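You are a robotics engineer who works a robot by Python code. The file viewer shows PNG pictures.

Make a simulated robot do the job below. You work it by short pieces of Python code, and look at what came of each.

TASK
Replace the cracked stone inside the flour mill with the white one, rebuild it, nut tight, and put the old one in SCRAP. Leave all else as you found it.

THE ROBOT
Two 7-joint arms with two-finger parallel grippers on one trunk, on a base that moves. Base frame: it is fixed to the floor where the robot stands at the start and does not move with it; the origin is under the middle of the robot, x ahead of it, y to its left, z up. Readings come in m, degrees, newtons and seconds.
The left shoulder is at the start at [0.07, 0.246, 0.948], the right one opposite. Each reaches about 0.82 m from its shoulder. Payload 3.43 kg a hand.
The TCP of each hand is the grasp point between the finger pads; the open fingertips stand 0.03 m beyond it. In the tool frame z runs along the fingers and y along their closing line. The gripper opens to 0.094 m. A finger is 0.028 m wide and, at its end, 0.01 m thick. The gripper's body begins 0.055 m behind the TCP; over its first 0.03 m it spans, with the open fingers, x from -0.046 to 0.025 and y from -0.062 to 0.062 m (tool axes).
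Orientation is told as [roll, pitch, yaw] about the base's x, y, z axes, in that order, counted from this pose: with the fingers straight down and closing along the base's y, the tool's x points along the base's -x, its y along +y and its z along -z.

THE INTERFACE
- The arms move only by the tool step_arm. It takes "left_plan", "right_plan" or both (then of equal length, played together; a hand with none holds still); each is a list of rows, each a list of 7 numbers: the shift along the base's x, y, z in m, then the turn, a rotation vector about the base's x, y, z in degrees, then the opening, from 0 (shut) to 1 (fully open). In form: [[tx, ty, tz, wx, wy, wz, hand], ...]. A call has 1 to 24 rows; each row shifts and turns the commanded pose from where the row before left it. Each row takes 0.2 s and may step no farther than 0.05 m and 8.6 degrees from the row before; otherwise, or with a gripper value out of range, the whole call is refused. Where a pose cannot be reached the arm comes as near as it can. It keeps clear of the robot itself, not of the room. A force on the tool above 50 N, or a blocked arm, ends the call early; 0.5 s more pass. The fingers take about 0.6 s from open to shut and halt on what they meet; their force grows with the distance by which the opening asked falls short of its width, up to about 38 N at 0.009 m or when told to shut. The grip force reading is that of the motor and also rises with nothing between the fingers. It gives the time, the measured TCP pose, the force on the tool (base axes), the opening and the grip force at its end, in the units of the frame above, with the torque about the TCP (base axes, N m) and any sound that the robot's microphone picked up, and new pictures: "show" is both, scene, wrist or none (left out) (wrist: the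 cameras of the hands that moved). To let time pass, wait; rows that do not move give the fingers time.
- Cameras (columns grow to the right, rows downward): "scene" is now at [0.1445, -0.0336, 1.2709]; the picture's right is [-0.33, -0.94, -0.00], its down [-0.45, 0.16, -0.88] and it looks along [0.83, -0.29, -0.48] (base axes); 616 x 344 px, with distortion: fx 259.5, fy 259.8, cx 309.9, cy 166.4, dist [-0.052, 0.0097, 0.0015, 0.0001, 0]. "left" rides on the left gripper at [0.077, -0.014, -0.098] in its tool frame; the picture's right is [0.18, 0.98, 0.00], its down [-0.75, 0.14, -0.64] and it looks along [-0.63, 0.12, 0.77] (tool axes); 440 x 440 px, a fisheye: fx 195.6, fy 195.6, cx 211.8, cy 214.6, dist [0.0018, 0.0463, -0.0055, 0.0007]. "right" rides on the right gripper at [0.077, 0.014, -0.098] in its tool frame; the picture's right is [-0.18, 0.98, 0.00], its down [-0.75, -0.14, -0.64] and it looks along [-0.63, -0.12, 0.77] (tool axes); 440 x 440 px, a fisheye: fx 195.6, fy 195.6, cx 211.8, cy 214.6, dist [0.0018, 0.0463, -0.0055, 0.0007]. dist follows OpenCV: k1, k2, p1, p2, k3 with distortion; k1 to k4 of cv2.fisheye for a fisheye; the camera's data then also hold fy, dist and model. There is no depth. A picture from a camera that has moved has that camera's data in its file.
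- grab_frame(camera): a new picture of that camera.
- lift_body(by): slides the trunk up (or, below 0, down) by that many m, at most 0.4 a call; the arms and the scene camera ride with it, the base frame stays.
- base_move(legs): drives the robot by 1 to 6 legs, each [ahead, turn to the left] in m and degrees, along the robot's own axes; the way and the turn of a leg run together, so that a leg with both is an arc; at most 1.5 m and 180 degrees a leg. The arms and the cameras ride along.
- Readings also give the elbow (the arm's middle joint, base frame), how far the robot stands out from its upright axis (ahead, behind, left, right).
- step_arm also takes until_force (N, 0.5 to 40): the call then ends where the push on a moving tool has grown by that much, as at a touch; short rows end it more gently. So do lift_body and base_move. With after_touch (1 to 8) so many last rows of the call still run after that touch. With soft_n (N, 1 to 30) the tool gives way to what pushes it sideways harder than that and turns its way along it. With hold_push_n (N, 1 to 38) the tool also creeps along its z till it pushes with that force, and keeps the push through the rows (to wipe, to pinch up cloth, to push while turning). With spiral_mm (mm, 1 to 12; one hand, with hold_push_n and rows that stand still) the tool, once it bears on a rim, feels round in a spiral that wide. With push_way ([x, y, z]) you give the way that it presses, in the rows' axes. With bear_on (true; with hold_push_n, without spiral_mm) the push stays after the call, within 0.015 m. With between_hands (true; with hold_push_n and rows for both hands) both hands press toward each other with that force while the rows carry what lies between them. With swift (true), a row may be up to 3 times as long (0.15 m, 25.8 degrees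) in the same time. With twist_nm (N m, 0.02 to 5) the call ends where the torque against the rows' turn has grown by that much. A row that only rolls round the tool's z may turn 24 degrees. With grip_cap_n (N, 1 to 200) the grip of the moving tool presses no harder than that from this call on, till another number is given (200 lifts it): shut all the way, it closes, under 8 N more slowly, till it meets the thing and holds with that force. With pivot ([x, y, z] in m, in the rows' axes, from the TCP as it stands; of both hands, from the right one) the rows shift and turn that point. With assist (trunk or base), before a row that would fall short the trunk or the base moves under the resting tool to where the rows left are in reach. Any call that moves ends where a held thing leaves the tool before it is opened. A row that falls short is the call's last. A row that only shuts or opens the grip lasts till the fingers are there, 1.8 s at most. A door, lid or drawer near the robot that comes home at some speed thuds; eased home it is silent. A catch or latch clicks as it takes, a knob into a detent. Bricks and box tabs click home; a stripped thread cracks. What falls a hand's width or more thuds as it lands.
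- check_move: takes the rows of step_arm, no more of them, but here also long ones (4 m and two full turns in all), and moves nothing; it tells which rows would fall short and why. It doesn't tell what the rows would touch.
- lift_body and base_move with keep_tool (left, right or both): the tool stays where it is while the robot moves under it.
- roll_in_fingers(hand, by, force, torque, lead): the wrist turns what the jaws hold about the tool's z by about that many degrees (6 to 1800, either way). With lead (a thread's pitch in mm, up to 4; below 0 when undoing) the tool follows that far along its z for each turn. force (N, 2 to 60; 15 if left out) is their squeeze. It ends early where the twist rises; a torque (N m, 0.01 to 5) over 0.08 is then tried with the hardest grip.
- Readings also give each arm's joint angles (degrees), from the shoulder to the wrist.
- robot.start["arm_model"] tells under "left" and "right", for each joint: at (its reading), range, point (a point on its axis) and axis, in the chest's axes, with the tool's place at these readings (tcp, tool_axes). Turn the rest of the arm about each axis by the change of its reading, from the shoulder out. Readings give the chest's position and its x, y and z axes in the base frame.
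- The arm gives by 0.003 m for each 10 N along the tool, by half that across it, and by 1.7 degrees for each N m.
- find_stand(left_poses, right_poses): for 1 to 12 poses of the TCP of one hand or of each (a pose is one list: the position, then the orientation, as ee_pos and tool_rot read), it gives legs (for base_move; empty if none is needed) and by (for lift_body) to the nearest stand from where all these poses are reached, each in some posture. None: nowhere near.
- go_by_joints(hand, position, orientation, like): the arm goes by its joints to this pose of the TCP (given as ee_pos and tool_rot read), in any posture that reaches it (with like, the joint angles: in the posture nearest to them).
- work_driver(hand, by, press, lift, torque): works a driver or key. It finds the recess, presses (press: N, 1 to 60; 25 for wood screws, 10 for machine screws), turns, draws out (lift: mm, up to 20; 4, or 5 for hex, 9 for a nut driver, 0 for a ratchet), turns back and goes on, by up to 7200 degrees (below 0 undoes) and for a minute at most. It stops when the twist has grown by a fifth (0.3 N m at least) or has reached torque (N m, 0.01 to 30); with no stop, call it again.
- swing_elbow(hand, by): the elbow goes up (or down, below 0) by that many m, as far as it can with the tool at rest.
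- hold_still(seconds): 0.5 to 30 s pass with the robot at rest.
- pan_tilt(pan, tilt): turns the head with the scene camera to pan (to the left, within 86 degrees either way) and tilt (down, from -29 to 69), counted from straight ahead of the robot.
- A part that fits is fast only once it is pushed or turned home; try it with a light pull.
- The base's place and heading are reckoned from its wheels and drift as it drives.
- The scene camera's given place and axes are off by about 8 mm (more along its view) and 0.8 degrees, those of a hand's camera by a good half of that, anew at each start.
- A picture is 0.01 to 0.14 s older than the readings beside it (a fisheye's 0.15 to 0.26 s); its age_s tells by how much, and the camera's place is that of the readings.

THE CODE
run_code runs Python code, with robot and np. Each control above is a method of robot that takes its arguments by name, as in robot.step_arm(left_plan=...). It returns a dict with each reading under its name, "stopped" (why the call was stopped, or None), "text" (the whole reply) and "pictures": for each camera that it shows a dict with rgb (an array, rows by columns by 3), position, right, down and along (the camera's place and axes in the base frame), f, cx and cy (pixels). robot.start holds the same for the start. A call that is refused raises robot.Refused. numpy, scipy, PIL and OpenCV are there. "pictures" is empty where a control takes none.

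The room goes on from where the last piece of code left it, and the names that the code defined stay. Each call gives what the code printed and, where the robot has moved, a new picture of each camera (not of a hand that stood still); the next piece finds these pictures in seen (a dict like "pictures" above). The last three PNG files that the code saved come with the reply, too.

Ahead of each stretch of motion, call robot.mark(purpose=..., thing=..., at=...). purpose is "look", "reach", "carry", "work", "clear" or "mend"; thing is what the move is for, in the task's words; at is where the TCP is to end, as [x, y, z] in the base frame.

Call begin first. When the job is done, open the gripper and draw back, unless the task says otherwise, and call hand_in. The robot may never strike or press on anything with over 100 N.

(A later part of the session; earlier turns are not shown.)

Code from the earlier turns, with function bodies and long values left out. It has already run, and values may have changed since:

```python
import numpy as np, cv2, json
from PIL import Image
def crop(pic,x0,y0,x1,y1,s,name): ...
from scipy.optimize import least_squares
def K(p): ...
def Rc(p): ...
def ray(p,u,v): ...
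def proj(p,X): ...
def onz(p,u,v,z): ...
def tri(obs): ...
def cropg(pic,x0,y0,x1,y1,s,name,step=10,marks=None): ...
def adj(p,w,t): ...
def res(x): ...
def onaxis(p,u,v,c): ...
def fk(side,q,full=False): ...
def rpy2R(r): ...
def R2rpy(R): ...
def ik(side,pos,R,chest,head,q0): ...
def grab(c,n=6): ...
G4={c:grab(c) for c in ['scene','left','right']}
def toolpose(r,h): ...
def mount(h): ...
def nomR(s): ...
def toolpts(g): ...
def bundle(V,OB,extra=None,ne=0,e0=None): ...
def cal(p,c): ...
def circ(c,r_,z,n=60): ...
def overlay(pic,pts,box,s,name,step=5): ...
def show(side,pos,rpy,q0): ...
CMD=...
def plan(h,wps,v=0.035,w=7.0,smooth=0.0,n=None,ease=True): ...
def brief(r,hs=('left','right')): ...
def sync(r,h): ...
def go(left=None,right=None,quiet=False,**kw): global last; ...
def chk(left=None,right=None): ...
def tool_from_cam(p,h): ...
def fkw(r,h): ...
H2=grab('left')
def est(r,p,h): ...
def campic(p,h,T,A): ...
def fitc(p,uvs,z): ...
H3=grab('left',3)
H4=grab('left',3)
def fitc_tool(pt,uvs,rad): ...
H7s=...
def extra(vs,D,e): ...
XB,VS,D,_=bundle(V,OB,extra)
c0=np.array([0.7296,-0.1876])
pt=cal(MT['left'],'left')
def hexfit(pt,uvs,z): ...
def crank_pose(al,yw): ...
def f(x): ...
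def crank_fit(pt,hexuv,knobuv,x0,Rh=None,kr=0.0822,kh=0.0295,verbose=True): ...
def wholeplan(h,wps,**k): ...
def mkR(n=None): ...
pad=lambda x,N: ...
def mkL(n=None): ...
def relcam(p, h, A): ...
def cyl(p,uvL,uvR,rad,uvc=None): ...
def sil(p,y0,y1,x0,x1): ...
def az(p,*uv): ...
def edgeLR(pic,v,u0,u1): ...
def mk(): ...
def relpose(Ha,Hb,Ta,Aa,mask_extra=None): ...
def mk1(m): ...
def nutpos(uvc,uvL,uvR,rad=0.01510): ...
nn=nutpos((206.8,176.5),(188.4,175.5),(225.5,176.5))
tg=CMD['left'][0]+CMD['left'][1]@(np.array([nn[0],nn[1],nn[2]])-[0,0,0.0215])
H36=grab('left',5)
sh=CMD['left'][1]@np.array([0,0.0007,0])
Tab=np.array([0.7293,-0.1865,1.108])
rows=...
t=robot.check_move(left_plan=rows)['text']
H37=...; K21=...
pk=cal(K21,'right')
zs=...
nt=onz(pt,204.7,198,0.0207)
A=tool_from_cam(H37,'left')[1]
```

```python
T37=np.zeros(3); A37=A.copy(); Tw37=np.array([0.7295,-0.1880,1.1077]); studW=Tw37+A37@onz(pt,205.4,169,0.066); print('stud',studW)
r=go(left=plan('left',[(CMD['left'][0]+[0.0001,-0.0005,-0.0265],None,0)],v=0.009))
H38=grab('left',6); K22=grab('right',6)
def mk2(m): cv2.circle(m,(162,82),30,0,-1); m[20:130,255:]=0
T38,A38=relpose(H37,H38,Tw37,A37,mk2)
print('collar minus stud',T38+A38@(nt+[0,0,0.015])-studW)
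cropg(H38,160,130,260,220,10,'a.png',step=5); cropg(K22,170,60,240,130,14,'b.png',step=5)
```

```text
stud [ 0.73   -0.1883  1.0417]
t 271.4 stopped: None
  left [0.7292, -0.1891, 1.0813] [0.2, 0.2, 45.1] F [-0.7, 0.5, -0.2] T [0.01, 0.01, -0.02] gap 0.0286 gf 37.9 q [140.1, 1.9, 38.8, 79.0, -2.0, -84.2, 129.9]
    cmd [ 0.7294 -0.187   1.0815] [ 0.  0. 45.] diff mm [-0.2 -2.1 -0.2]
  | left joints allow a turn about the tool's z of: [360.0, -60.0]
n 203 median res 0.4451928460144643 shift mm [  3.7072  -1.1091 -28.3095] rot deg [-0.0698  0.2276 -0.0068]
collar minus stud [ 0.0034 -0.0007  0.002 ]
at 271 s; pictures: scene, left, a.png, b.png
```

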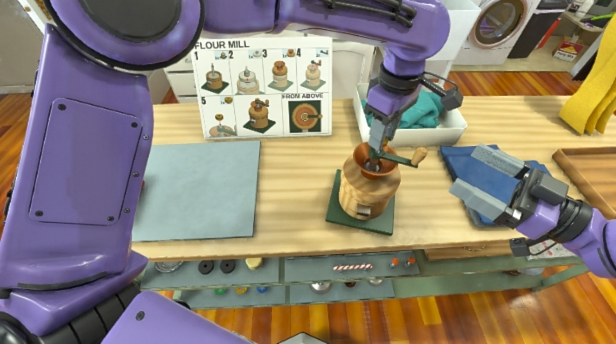

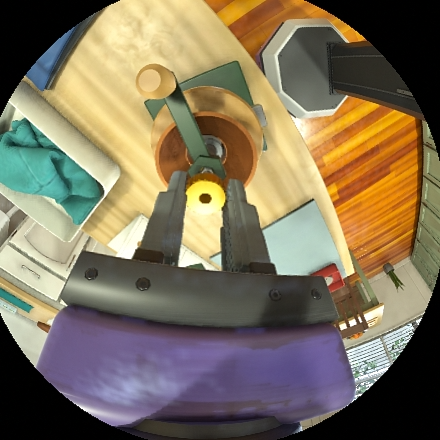

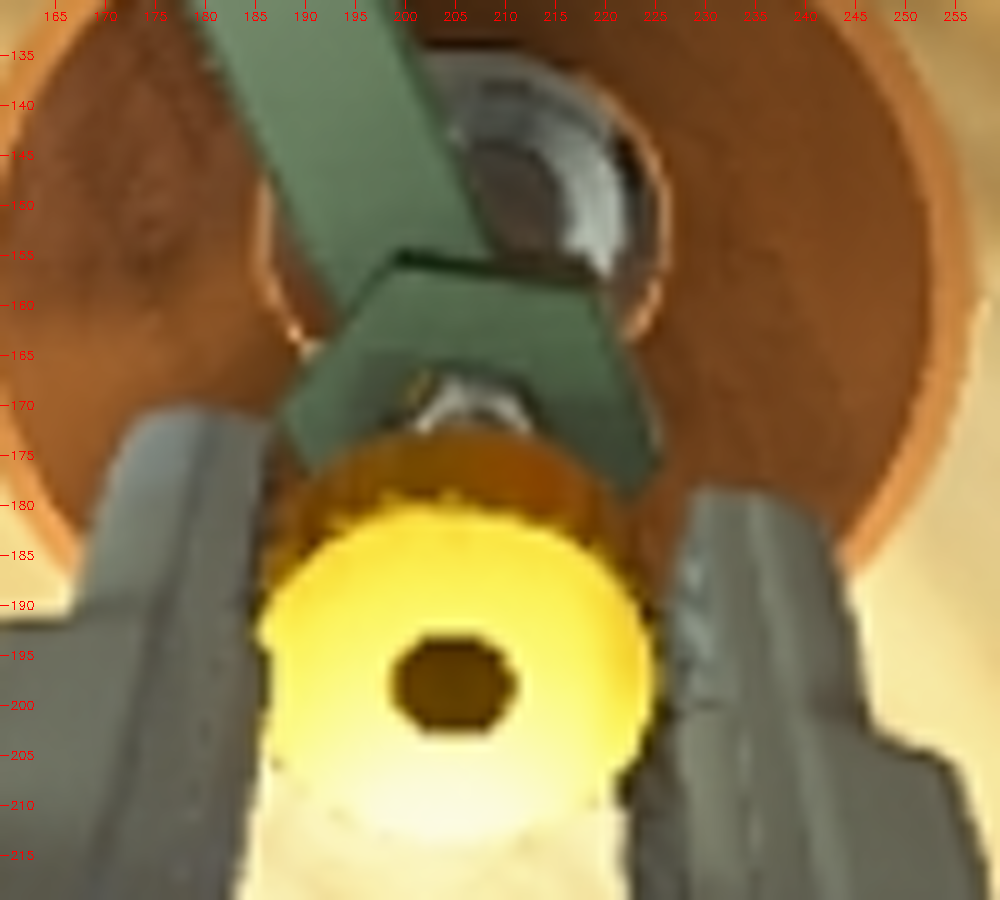

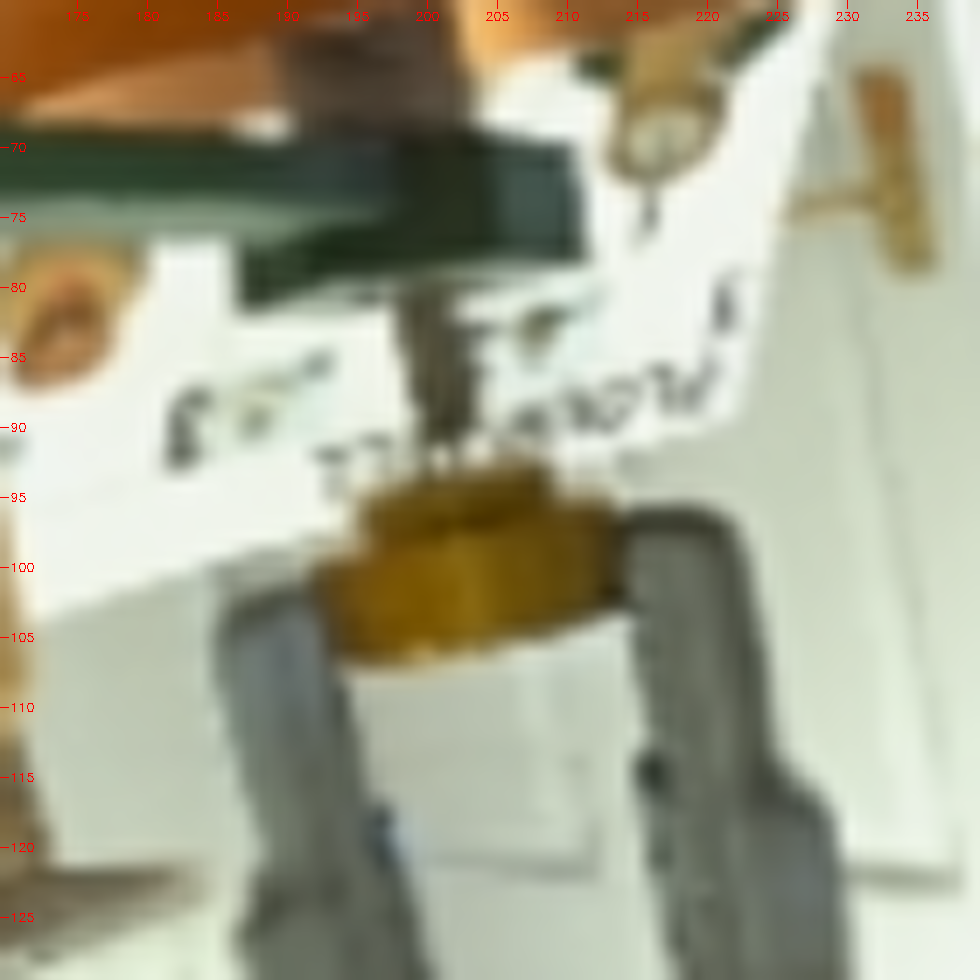

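```python
pk=cal(K22,'right')
for n,uv in dict(stud=(201.6,90),colL=(195,96),colR=(208.8,94),nutL=(192,102),nutR=(214,99),colbot=(201.8,93.8),hubL=(186.3,80),hubR=(211,76)).items(): print(n,np.round(onaxis(pk,*uv,c0),4))
v37=[(199,146.3),(216.3,148.2),(222.8,162),(188.3,159.3)]; v38=[(199.3,156),(218.5,158.3),(226,174.7),(187.3,171.5)]
for z0 in (0.079,0.081):
  for dz in (0.026,0.027):
    a=np.array([onz(pt,*uv,z0) for uv in v37]); b=np.array([onz(pt,*uv,z0-dz) for uv in v38])
    d=(b-a).mean(0); s=onz(pt,205.4,169,0.066)+d
    print(z0,dz,d,'stud in tool',s,'stud-nut world',A37@(s-nt-[0,0,0.015]))
```

```text
stud [1.0404 0.0005]
colL [ 1.0466 -0.0099]
colR [1.0479 0.0088]
nutL [ 1.0538 -0.0158]
nutR [1.0562 0.0143]
colbot [ 1.0457 -0.0004]
hubL [ 1.0223 -0.0162]
hubR [1.0241 0.0166]
0.079 0.026 [ 0.0008  0.0013 -0.026 ] stud in tool [0.0005 0.0005 0.04  ] stud-nut world [-0.0013 -0.0001 -0.0043]
0.079 0.027 [ 0.0012  0.0013 -0.027 ] stud in tool [0.0009 0.0005 0.039 ] stud-nut world [-0.0015 -0.0005 -0.0033]
0.081 0.026 [ 0.0006  0.0014 -0.026 ] stud in tool [0.0003 0.0006 0.04  ] stud-nut world [-0.0012 -0.     -0.0043]
0.081 0.027 [ 0.0011  0.0013 -0.027 ] stud in tool [0.0008 0.0005 0.039 ] stud-nut world [-0.0015 -0.0004 -0.0033]
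at 271 s; pictures: none, as the robot has not moved
```

```python
rows=[[-0.0013,0,-0.002,0,0,0,0]]+[[0,0,-0.002,0,0,0,0]]*10
r=go(left=rows,until_force=3.5)
H39=grab('left',6); K23=grab('right',6)
cropg(H39,160,150,260,240,10,'a.png',step=5); cropg(K23,170,60,240,130,14,'b.png',step=5)
```

```text
STOPPED stopped in row 10 (left hand): the force on the tool changed by as much as was asked; the commanded pose now lies on the row's line, as far along as the tool got
t 273.9 stopped: stopped in row 10 (left hand): the force on the tool changed by as much as was asked; the commanded pose now lies on the row's line, as far along as the tool got
  left [0.7274, -0.1874, 1.0686] [0.2, 0.1, 44.9] F [0.5, 0.5, -0.4] T [-0.01, 0.02, 0.0] gap 0.0286 gf 38.1 q [139.6, 1.6, 38.1, 80.3, -3.0, -81.6, 129.1]
    cmd [ 0.7274 -0.1874  1.0686] [ 0.2  0.1 44.9] diff mm [0. 0. 0.]
  | left joints allow a turn about the tool's z of: [360.0, -60.0]
  | stopped in row 10 (left hand): the force on the tool changed by as much as was asked; the commanded pose now lies on the row's line, as far along as the tool got
at 274 s; pictures: scene, left, a.png, b.png
```

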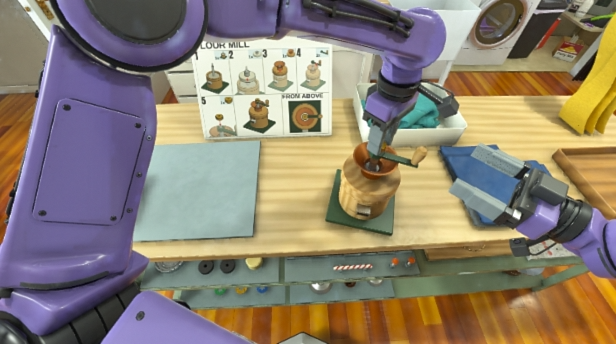

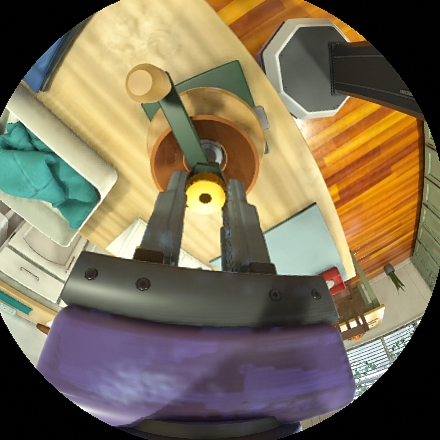

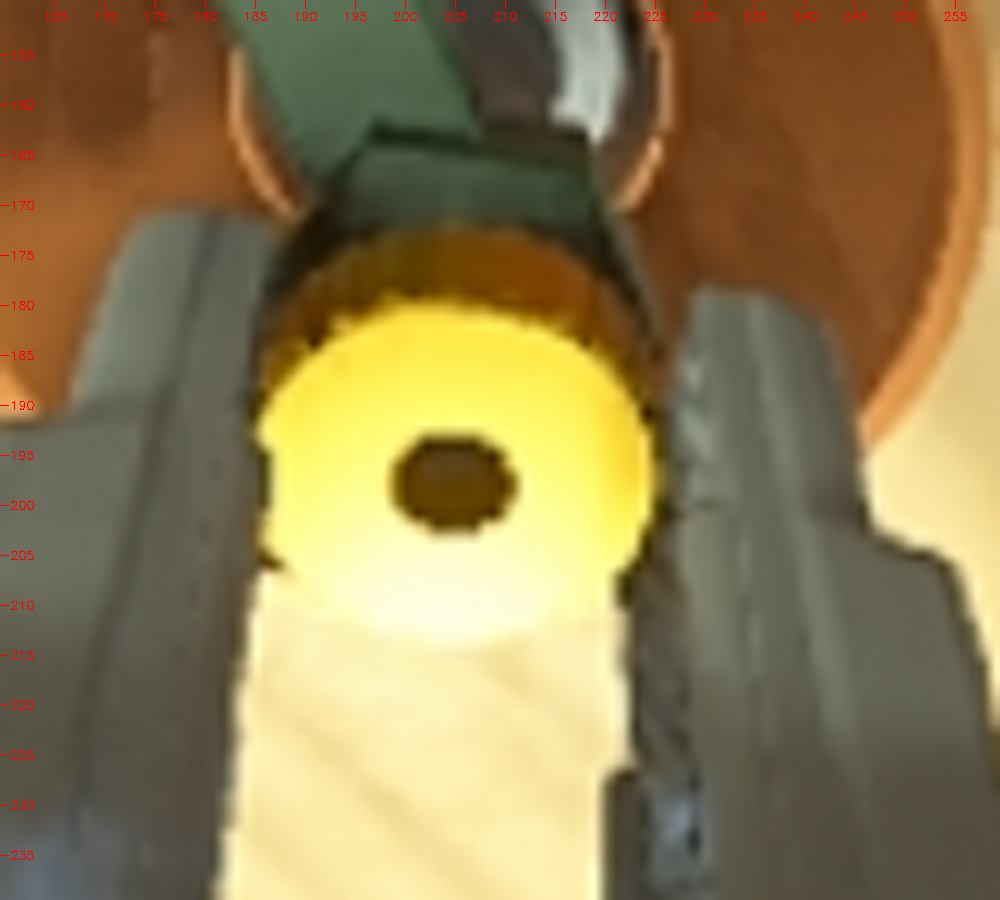

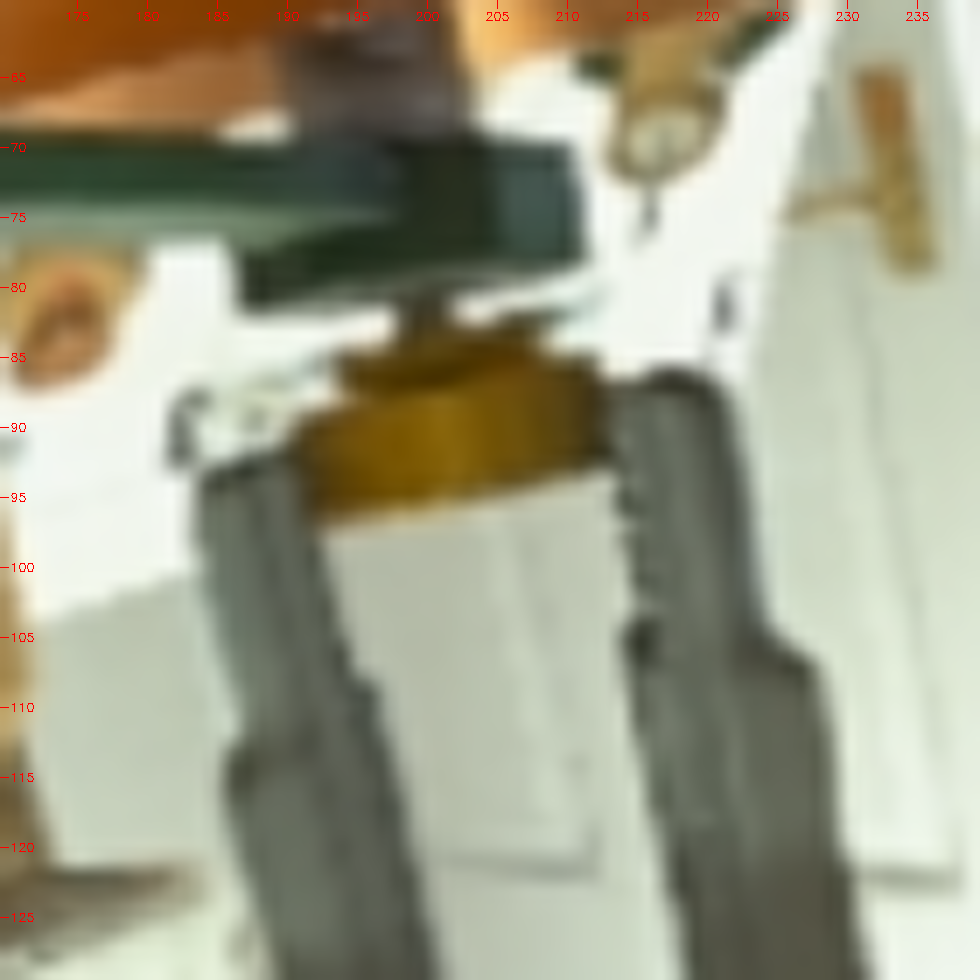

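```python
robot.mark(purpose="work",thing="nut",at=[0.728,-0.1874,1.06])
rows=[[0,0,0,0,0,0,0]]*3+[[0,0,0,0,0,-12,0]]*15
r=go(left=rows,hold_push_n=4,twist_nm=0.35)
H40=grab('left',4); K24=grab('right',5)
cropg(H40,160,150,260,240,10,'a.png',step=5); cropg(K24,170,60,240,130,14,'b.png',step=5)
```

```text
t 278.1 stopped: None
  left [0.7299, -0.1857, 1.0664] [0.0, 0.5, -134.8] F [2.1, 3.0, 2.7] T [-0.04, -0.2, 0.05] gap 0.0286 gf 38.4 q [117.8, 17.3, 70.7, 80.7, -30.6, -102.8, -24.7]
    cmd [ 0.7274 -0.1874  1.0686] [   0.2    0.1 -135.1] diff mm [ 2.5  1.7 -2.2]
  | left joints allow a turn about the tool's z of: [190.0, -240.0]
at 278 s; pictures: scene, right, left, a.png, b.png
```

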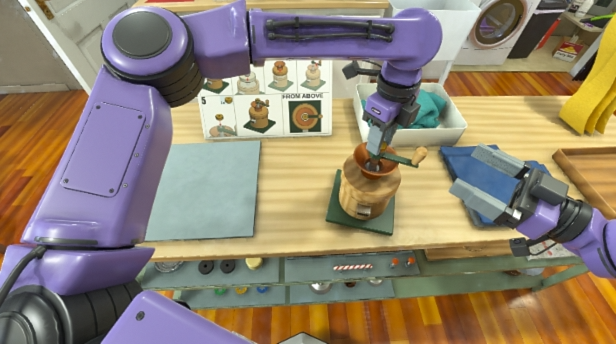

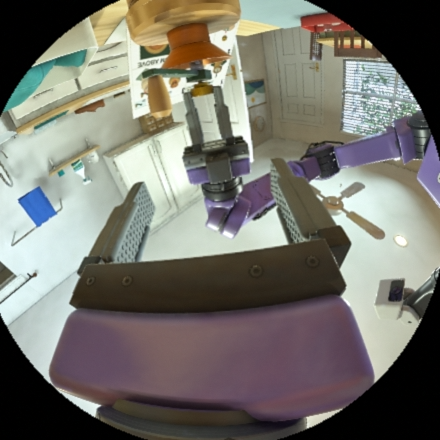

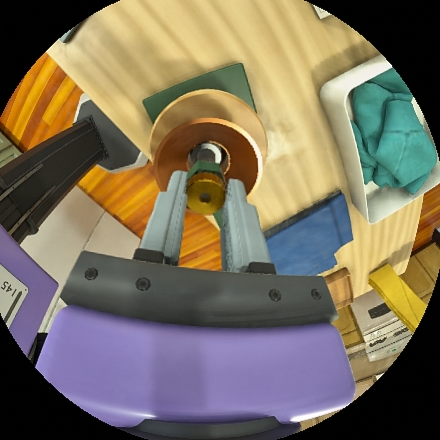

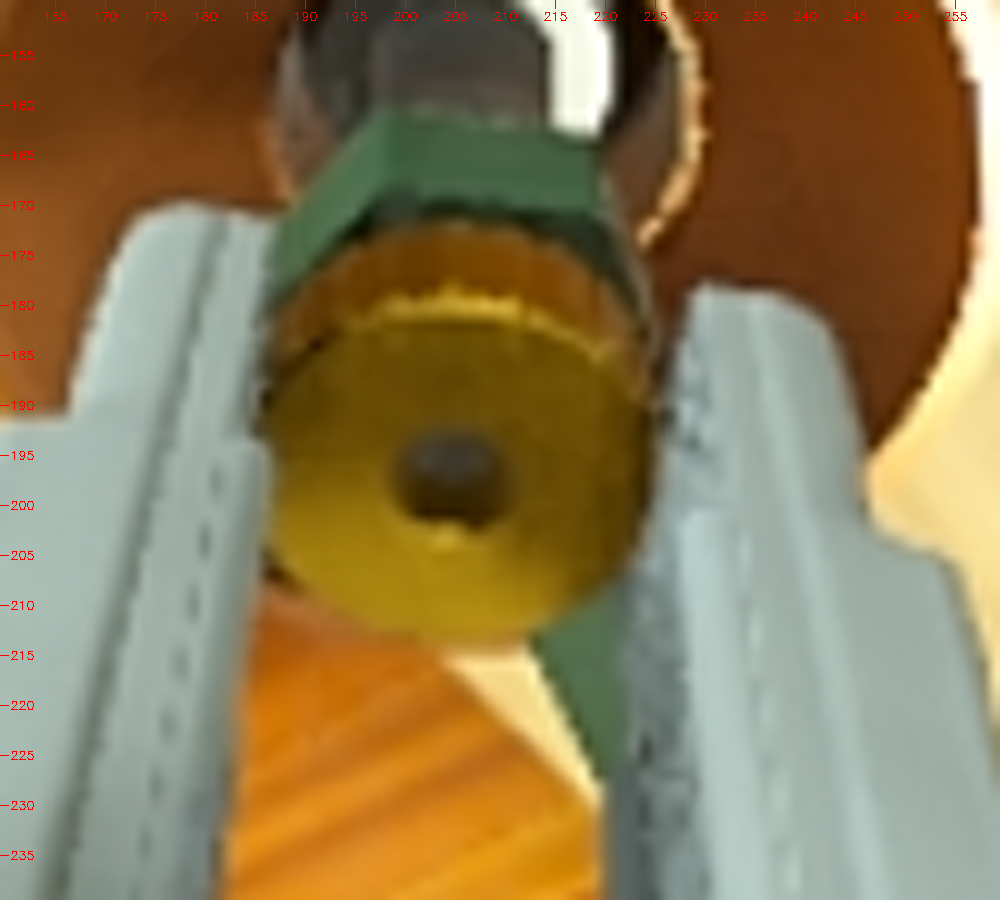

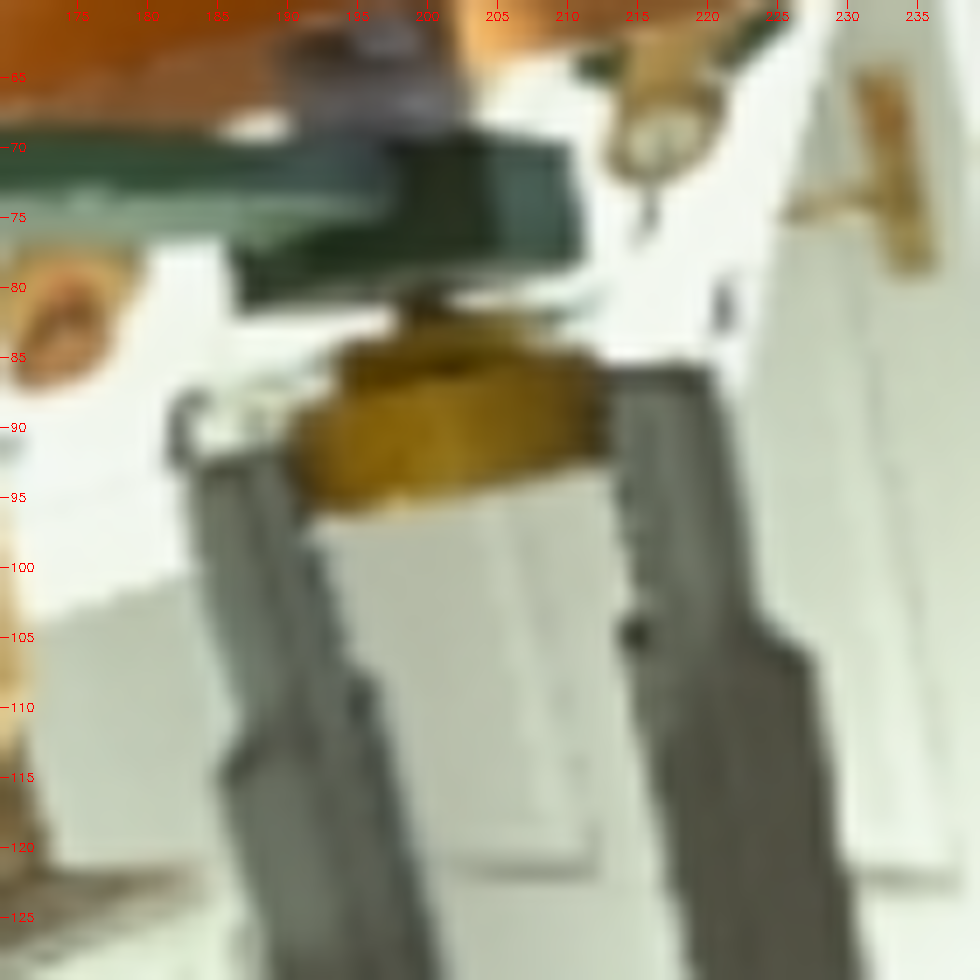

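```python
r=go(left=[[0.0006,0.0009,0.0003,0,0,0,0]],quiet=True); print(r['left_wrist_force'])
r=robot.roll_in_fingers(hand='left',by=1800,lead=1.25,force=20); last=r
brief(r,('left',))
H41=grab('left',4); K25=grab('right',5); K25s=grab('scene',3)
cropg(H41,160,150,260,240,10,'a.png',step=5); cropg(K25,140,55,240,125,10,'b.png',step=5)
```

```text
[0.7, 2.4, 2.5]
t 338.9 stopped: None
  left [0.7289, -0.1865, 1.0631] [0.0, -0.5, 55.0] F [-0.8, -0.7, 1.0] T [0.02, -0.01, 0.03] gap 0.0452 gf 0.0 q [92.1, 18.4, 104.5, 80.8, -41.2, -133.8, -172.7]
    cmd [ 0.728  -0.1865  1.0689] [   0.2    0.1 -135.1] diff mm [ 0.9  0.  -5.8]
  | left_mean force: [-0.2, 0.29, -0.12]
  | right_mean force: [-0.17, 0.0, -0.42]
  | fingers rolled: 1070.0
  | strokes: 7
at 339 s; pictures: scene, right, left, a.png, b.png
```

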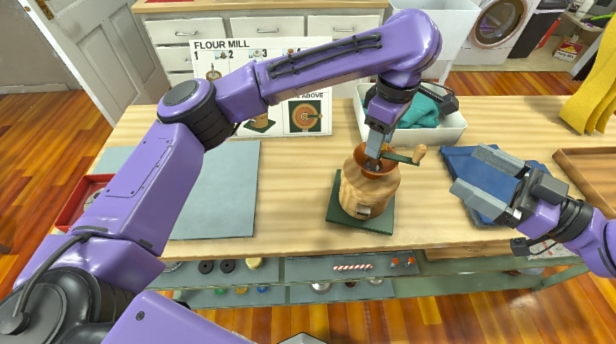

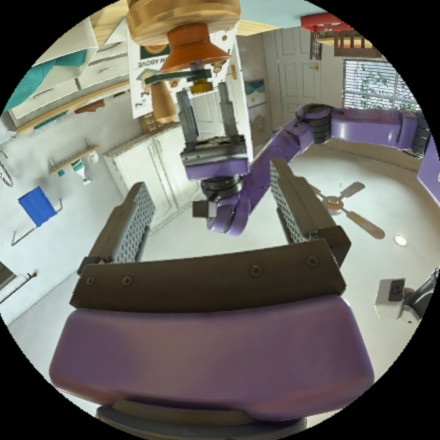

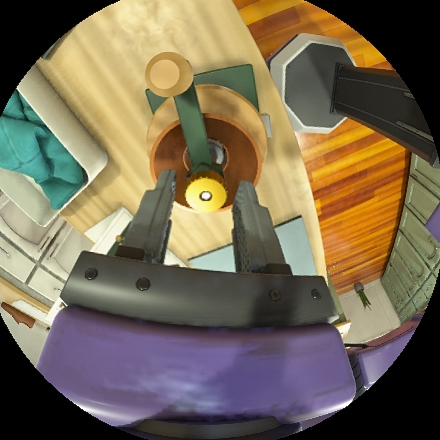

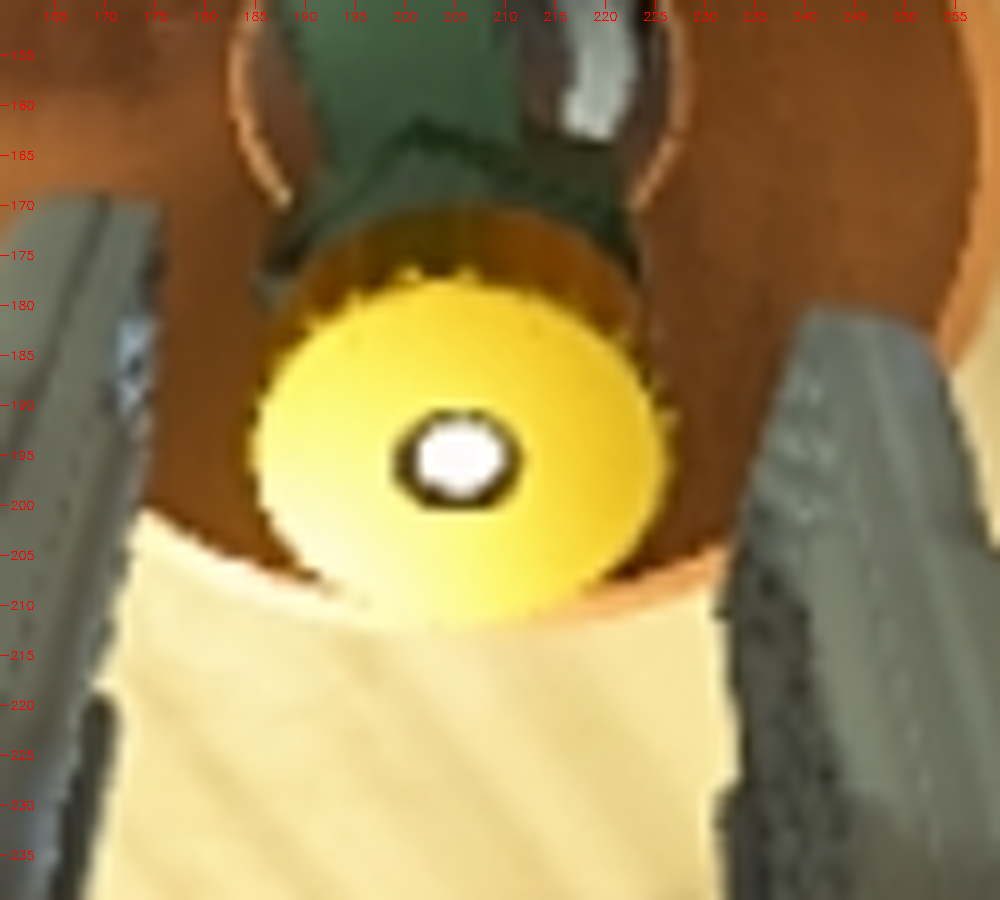

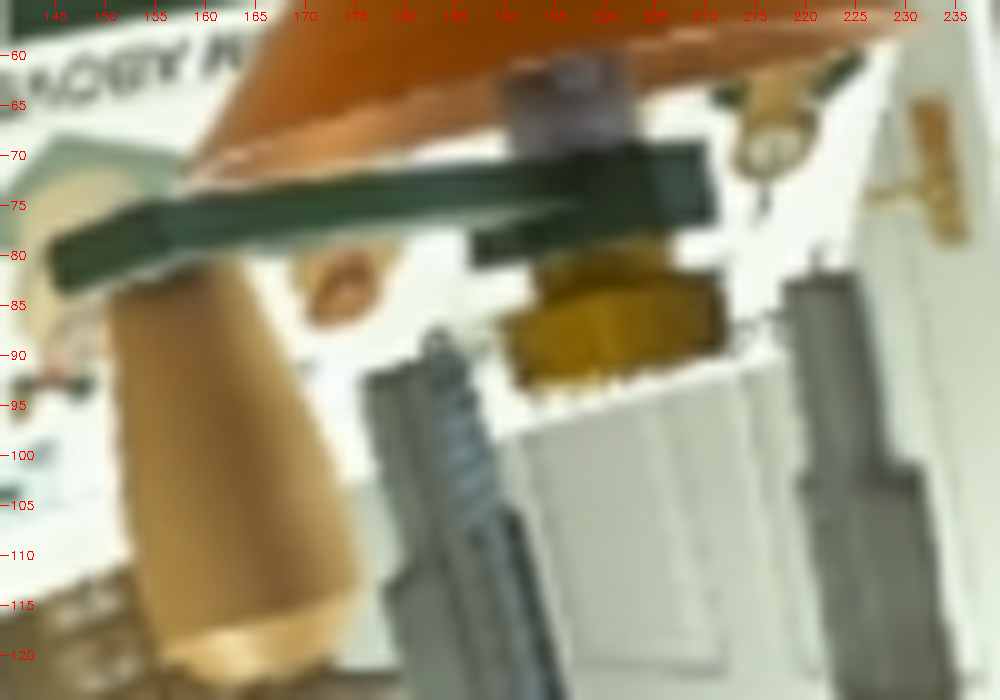

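```python
sync(r,'left'); CMD['left'][2]=0.48
r=go(left=[[0,0,-0.0001,0,0,20,0.46]]*10)
r=robot.roll_in_fingers(hand='left',by=900,lead=1.25,force=20); last=r
brief(r,('left',))
H42=grab('left',4); K26=grab('right',5); K26s=grab('scene',3)
cropg(H42,160,150,260,240,10,'a.png',step=5); cropg(K26,140,55,240,125,10,'b.png',step=5)
overlay(cal(K26s,'scene'),np.array([D[k] for k in ['pNR','pNL','pFL','knob']]),(320,120,435,240),8,'c.png')
```

```text
t 341.5 stopped: None
  left [0.7294, -0.1887, 1.0634] [0.0, -0.7, -104.8] F [0.7, -0.8, 0.2] T [0.0, 0.01, 0.0] gap 0.0433 gf 0.0 q [124.9, 14.7, 60.1, 81.1, -24.7, -93.5, -2.9]
    cmd [ 0.7289 -0.1865  1.0621] [   0.    -0.5 -105. ] diff mm [ 0.5 -2.2  1.3]
  | left joints allow a turn about the tool's z of: [220.0, -200.0]
t 371.2 stopped: it turns too hard, or the strokes slip, at about 0.44 N m
  left [0.7299, -0.1872, 1.0612] [0.2, -0.3, -154.7] F [-0.5, 0.1, 0.6] T [0.01, 0.0, 0.01] gap 0.0458 gf 0.0 q [124.8, 14.3, 59.8, 80.9, -24.4, -93.5, -52.8]
    cmd [ 0.7289 -0.1865  1.0621] [   0.    -0.5 -105. ] diff mm [ 1.  -0.7 -0.9]
  | left_mean force: [-0.25, 0.1, 0.07]
  | right_mean force: [0.15, 0.21, 0.09]
  | fingers rolled: 231.0
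  | strokes: 5
  | stopped: it turns too hard, or the strokes slip, at about 0.44 N m
at 371 s; pictures: scene, left, a.png, b.png, c.png
```

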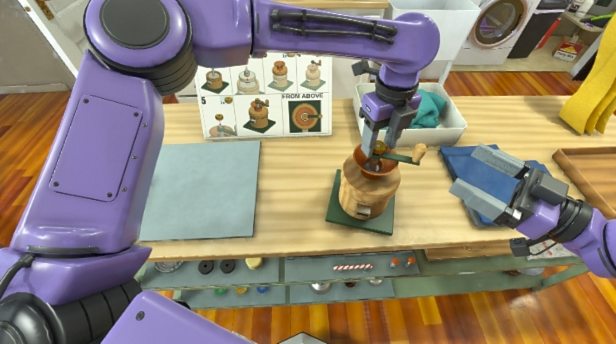

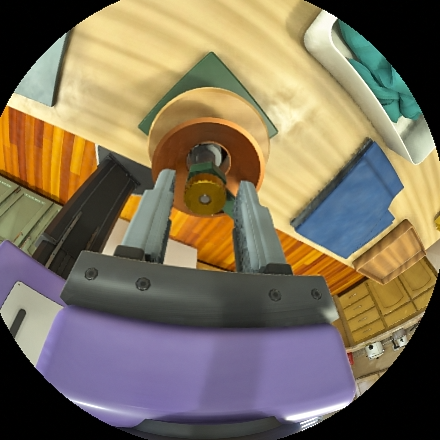

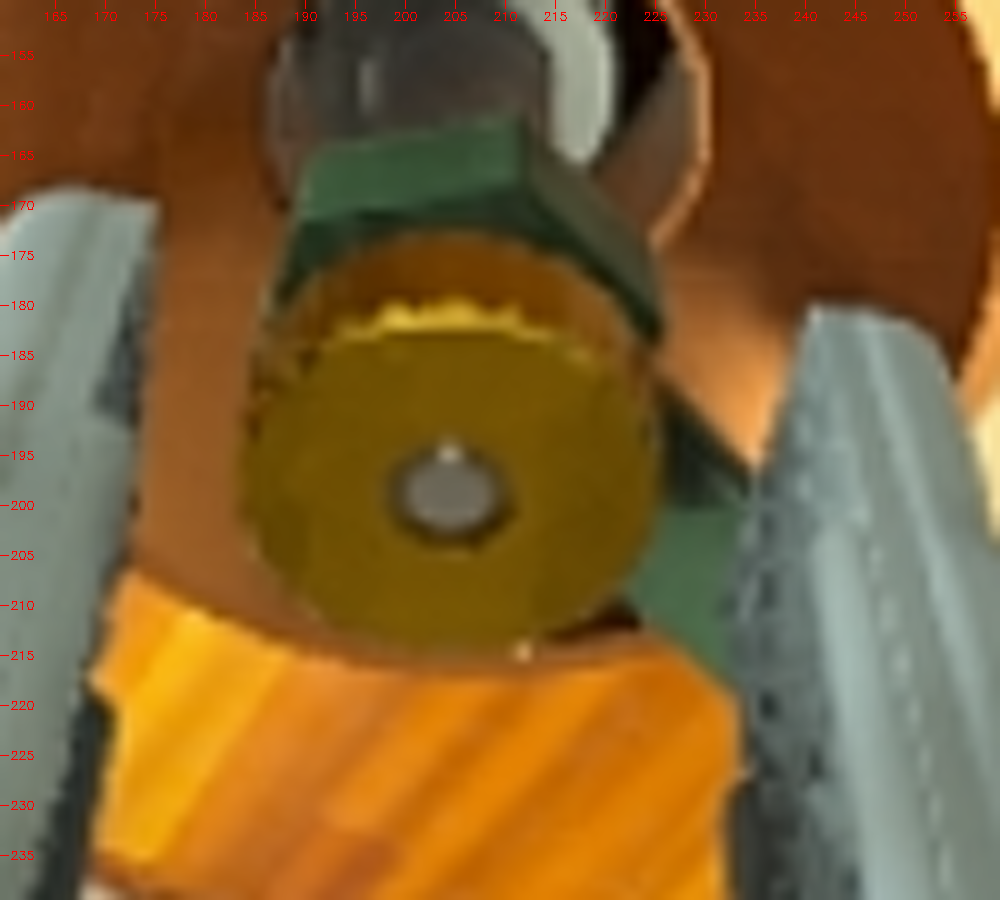

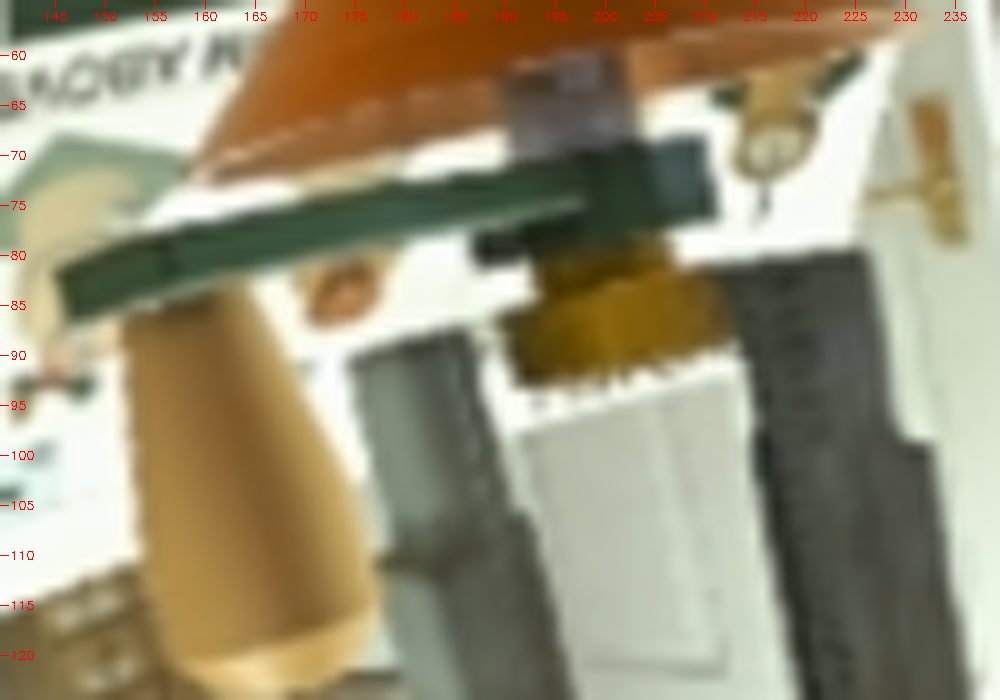

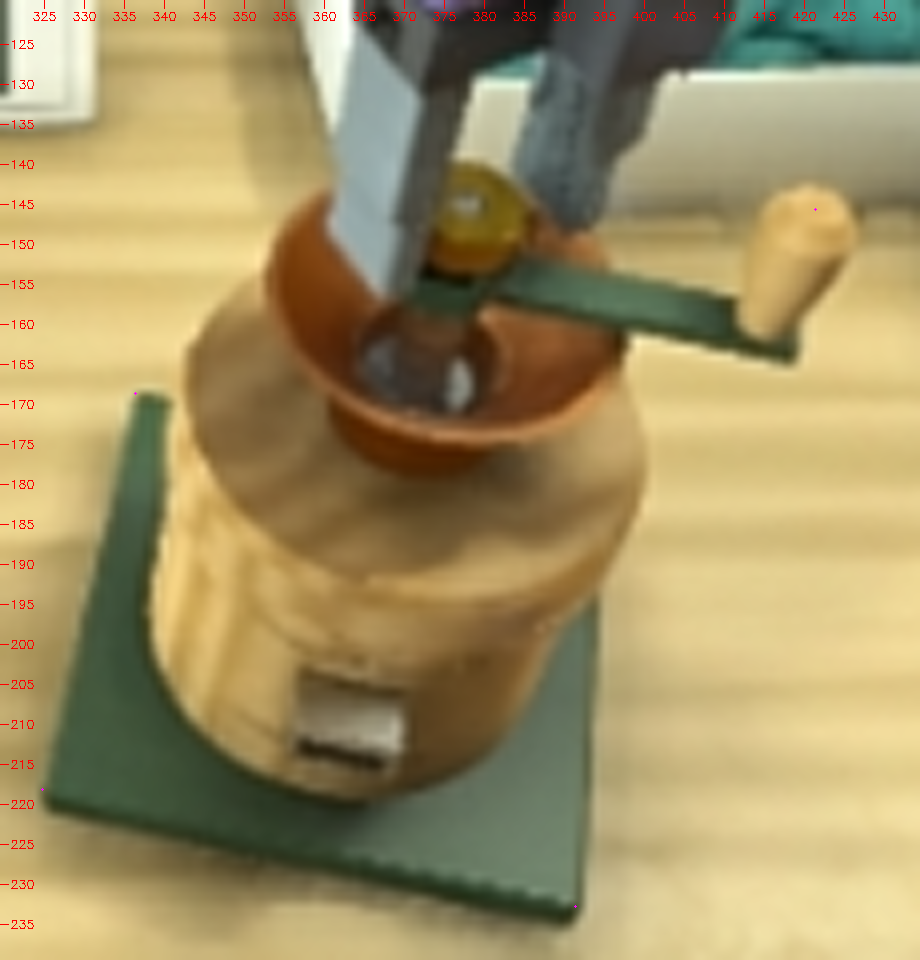

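```python
H42=grab('left',10); K26s=grab('scene',10)
tiles=[]
for H,c in [(H2,(207,195)),(H3,(206,197)),(H4,(205,200)),(H41,(205,195)),(H42,(204,199))]:
    t=H['rgb'][c[1]-10:c[1]+11,c[0]-10:c[0]+11]; tiles.append(cv2.resize(t,None,fx=11,fy=11,interpolation=cv2.INTER_CUBIC))
Image.fromarray(np.hstack(tiles)).save('a.png')
def shift(a,b,box):
    x0,y0,x1,y1=box; A_=a['rgb'][y0:y1,x0:x1].astype(np.float32); out=[]
    def f(s):
        B=cv2.warpAffine(b['rgb'].astype(np.float32),np.float32([[1,0,x0+s[0]],[0,1,y0+s[1]]]),(x1-x0,y1-y0),flags=cv2.INTER_CUBIC|cv2.WARP_INVERSE_MAP)
        return (B*s[2]-A_).ravel()
    return least_squares(f,[0.1,0.1,1.],diff_step=None,x_scale=1,jac=lambda s:np.stack([(f(s+d)-f(s-d))/(2*np.abs(d).sum()) for d in [np.array([.25,0,0]),np.array([0,.25,0]),np.array([0,0,.01])]],1),loss='soft_l1',f_scale=5).x[:2]
for n,box in dict(card=(285,95,325,135),plateNL=(320,208,338,226),plateNR=(383,224,398,239),knob=(410,138,430,167),armend=(398,150,422,167),nutright=(378,137,388,151)).items(): print(n,shift(G4['scene'],K26s,box),shift(G4['scene'],H7s,box) if n in('knob','armend','card') else '')
Image.fromarray(np.hstack([cv2.resize(x['rgb'][130:175,360:432],None,fx=8,fy=8,interpolation=cv2.INTER_CUBIC) for x in (G4['scene'],K26s)])).save('b.png')
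```

```text
card [0.0474 0.3922] [0.0924 0.2639]
plateNL [0.0552 0.2777] 
plateNR [-0.1874  0.265 ] 
knob [-0.3643  0.9427] [-0.6772  3.2963]
armend [-0.2208  0.8459] [-0.7915  2.9606]
nutright [-0.0662  1.0464]
at 371 s; pictures: a.png, b.png
```

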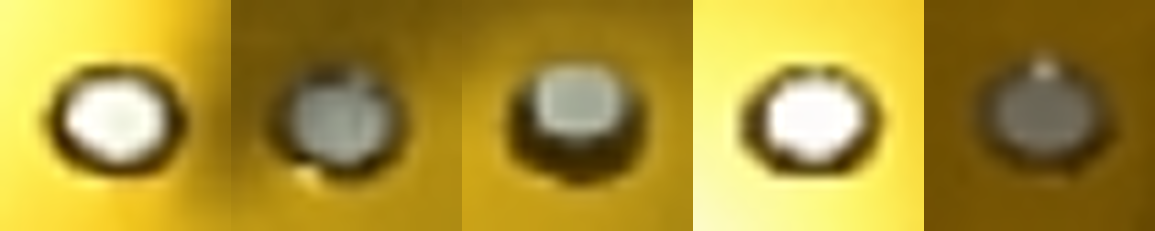

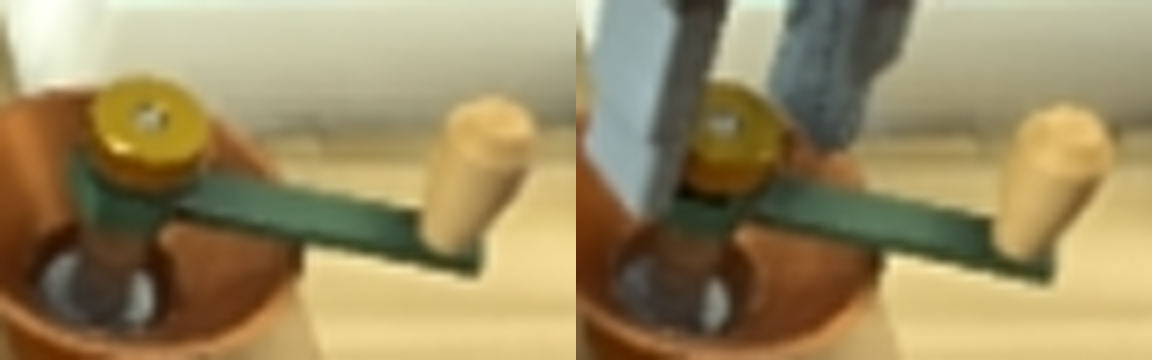

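```python
sync(r,'left'); CMD['left'][2]=0.48
off=onz(pt,204.4,199,0.0205); print(off)
sh=CMD['left'][1]@np.array([off[0],off[1],0])*0.7
r=go(left=[[sh[0],sh[1],0,0,0,0,0.38],[0,0,0,0,0,0,0.0]],grip_cap_n=200)
Ha=grab('left',4)
r=go(left=[[0,0,0,0,0,-0.4,0]]*20,twist_nm=0.5)
Hb=grab('left',4); K27s=grab('scene',6)
for n,box in dict(card=(285,95,325,135),plateNL=(320,208,338,226),plateNR=(383,224,398,239),knob=(410,138,430,167)).items(): print(n,shift(K26s,K27s,box))
```

```text
[-0.0013 -0.0003  0.0205]
t 372.5 stopped: None
  left [0.7299, -0.1868, 1.0608] [0.2, -0.3, -154.7] F [1.0, -1.3, -0.4] T [0.14, 0.0, 0.01] gap 0.0287 gf 37.9 q [124.9, 14.3, 59.8, 81.0, -24.3, -93.5, -52.7]
    cmd [ 0.729  -0.1874  1.0612] [   0.2   -0.3 -154.7] diff mm [ 0.9  0.6 -0.4]
  | left joints allow a turn about the tool's z of: [170.0, -200.0]
t 378.9 stopped: None
  left [0.7301, -0.1866, 1.0607] [0.2, -0.3, -161.8] F [1.6, 0.8, 0.3] T [-0.02, -0.05, 0.37] gap 0.029 gf 38.3 q [124.0, 14.8, 61.1, 81.0, -25.2, -94.5, -58.9]
    cmd [ 0.729  -0.1874  1.0612] [   0.2   -0.3 -162.7] diff mm [ 1.1  0.8 -0.5]
  | left joints allow a turn about the tool's z of: [160.0, -210.0]
card [ 0.0681 -0.0152]
plateNL [0.019  0.0151]
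plateNR [ 0.0492 -0.0132]
knob [0.0624 0.0408]
at 379 s; pictures: scene, left
```

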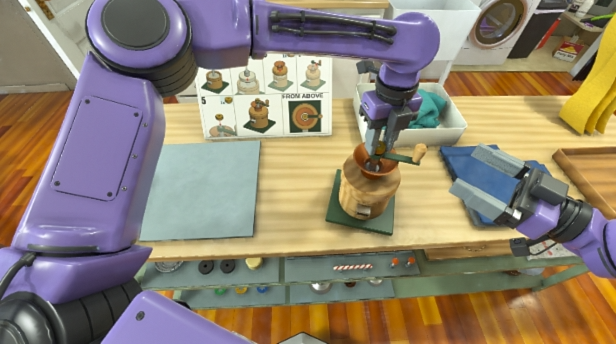

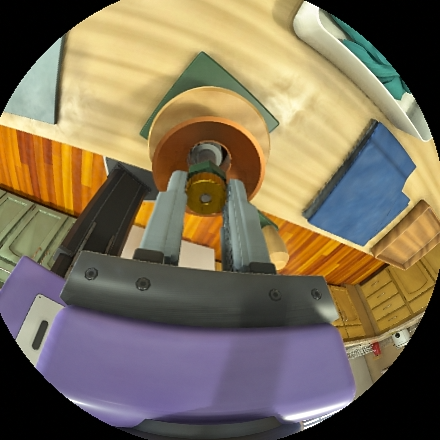

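```python
Hb=grab('left',10)
def enh(H):
    t=H['rgb'][165:220,178:232].astype(np.float32); t=np.clip((t-20)*1.9,0,255).astype(np.uint8); return cv2.resize(t,None,fx=10,fy=10,interpolation=cv2.INTER_CUBIC)
Image.fromarray(np.hstack([enh(Ha),enh(Hb)])).save('a.png')
# unroll the rim of the nut's top face and its side
def unroll(H,uvc):
    c=onz(pt,*uvc,0.0205); a=np.radians(np.arange(-70,70.1,0.5)); rows_=[]
    for rr,dz in [(0.0135,0),(0.014,0),(0.0145,0),(0.015,0),(0.0151,0.001),(0.0151,0.002),(0.0151,0.003),(0.0151,0.005),(0.0151,0.007)]:
        uv=proj(pt,np.c_[c[0]+rr*np.cos(a),c[1]+rr*np.sin(a),np.full(len(a),c[2]+dz)]).astype(np.float32)
        rows_.append(cv2.remap(H['rgb'],uv[None,:,0],uv[None,:,1],cv2.INTER_CUBIC)[0])
    return cv2.resize(np.clip(np.array(rows_).astype(float)*1.5,0,255).astype(np.uint8),None,fx=4,fy=14,interpolation=cv2.INTER_LINEAR)
Image.fromarray(np.vstack([unroll(Ha,(204.8,198.5)),unroll(Hb,(204.8,198.5))])).save('b.png')
```

```text
at 379 s; pictures: a.png, b.png
```

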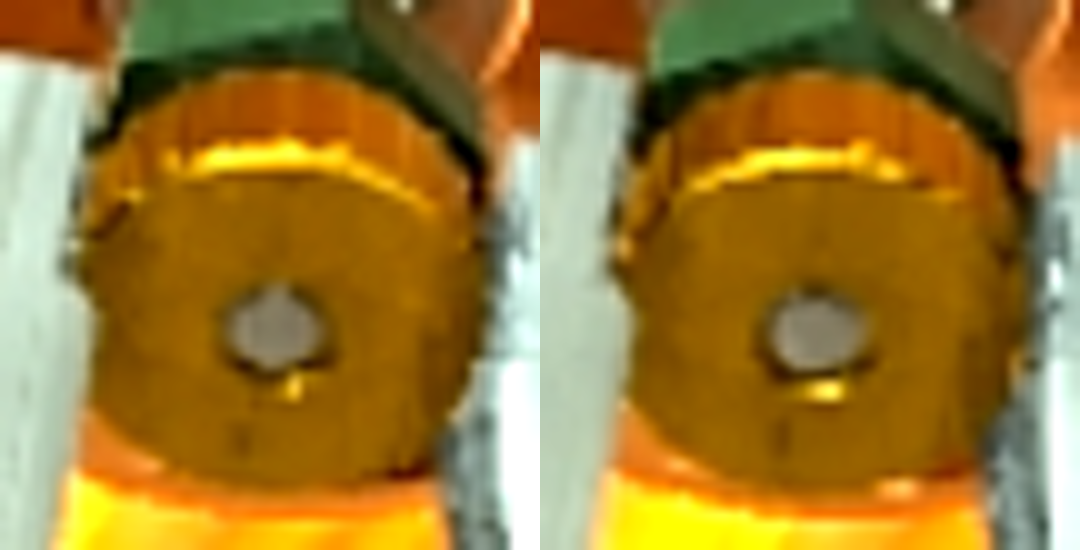

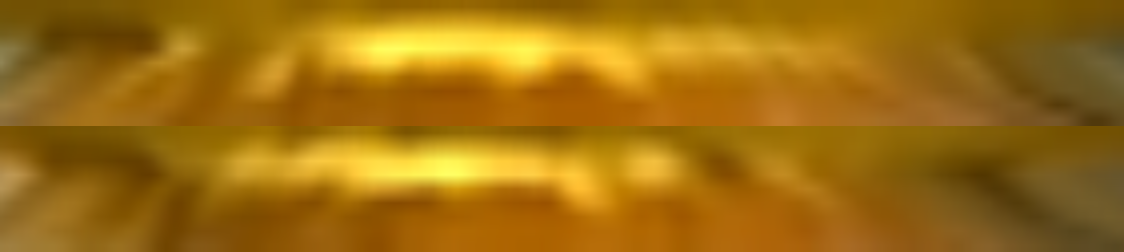

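```python
r=go(left=[[0,0,0,0,0,-0.7,0]]*20,twist_nm=0.2)
Hc=grab('left',10); K28s=grab('scene',6); K28=grab('right',5)
for n,box in dict(card=(285,95,325,135),plateNL=(320,208,338,226),plateNR=(383,224,398,239),knob=(410,138,430,167)).items(): print(n,shift(K26s,K28s,box))
Image.fromarray(np.hstack([enh(Hb),enh(Hc)])).save('a.png')
Image.fromarray(np.vstack([unroll(H,(204.8,198.5)) for H in (Ha,Hb,Hc)])).save('b.png')
```

```text
t 383.2 stopped: None
  left [0.73, -0.1867, 1.0606] [-0.1, -0.6, -176.7] F [-0.2, 0.1, 0.4] T [-0.01, 0.05, 0.07] gap 0.0281 gf 38.3 q [120.8, 16.1, 65.2, 80.7, -27.7, -97.9, -70.8]
    cmd [ 0.729  -0.1874  1.0612] [   0.2   -0.3 -176.7] diff mm [ 1.   0.7 -0.6]
  | left joints allow a turn about the tool's z of: [150.0, -220.0]
card [0.0283 0.1839]
plateNL [-0.011   0.1735]
plateNR [-0.0601  0.0794]
knob [-0.0938  0.3668]
at 383 s; pictures: scene, left, a.png, b.png
```

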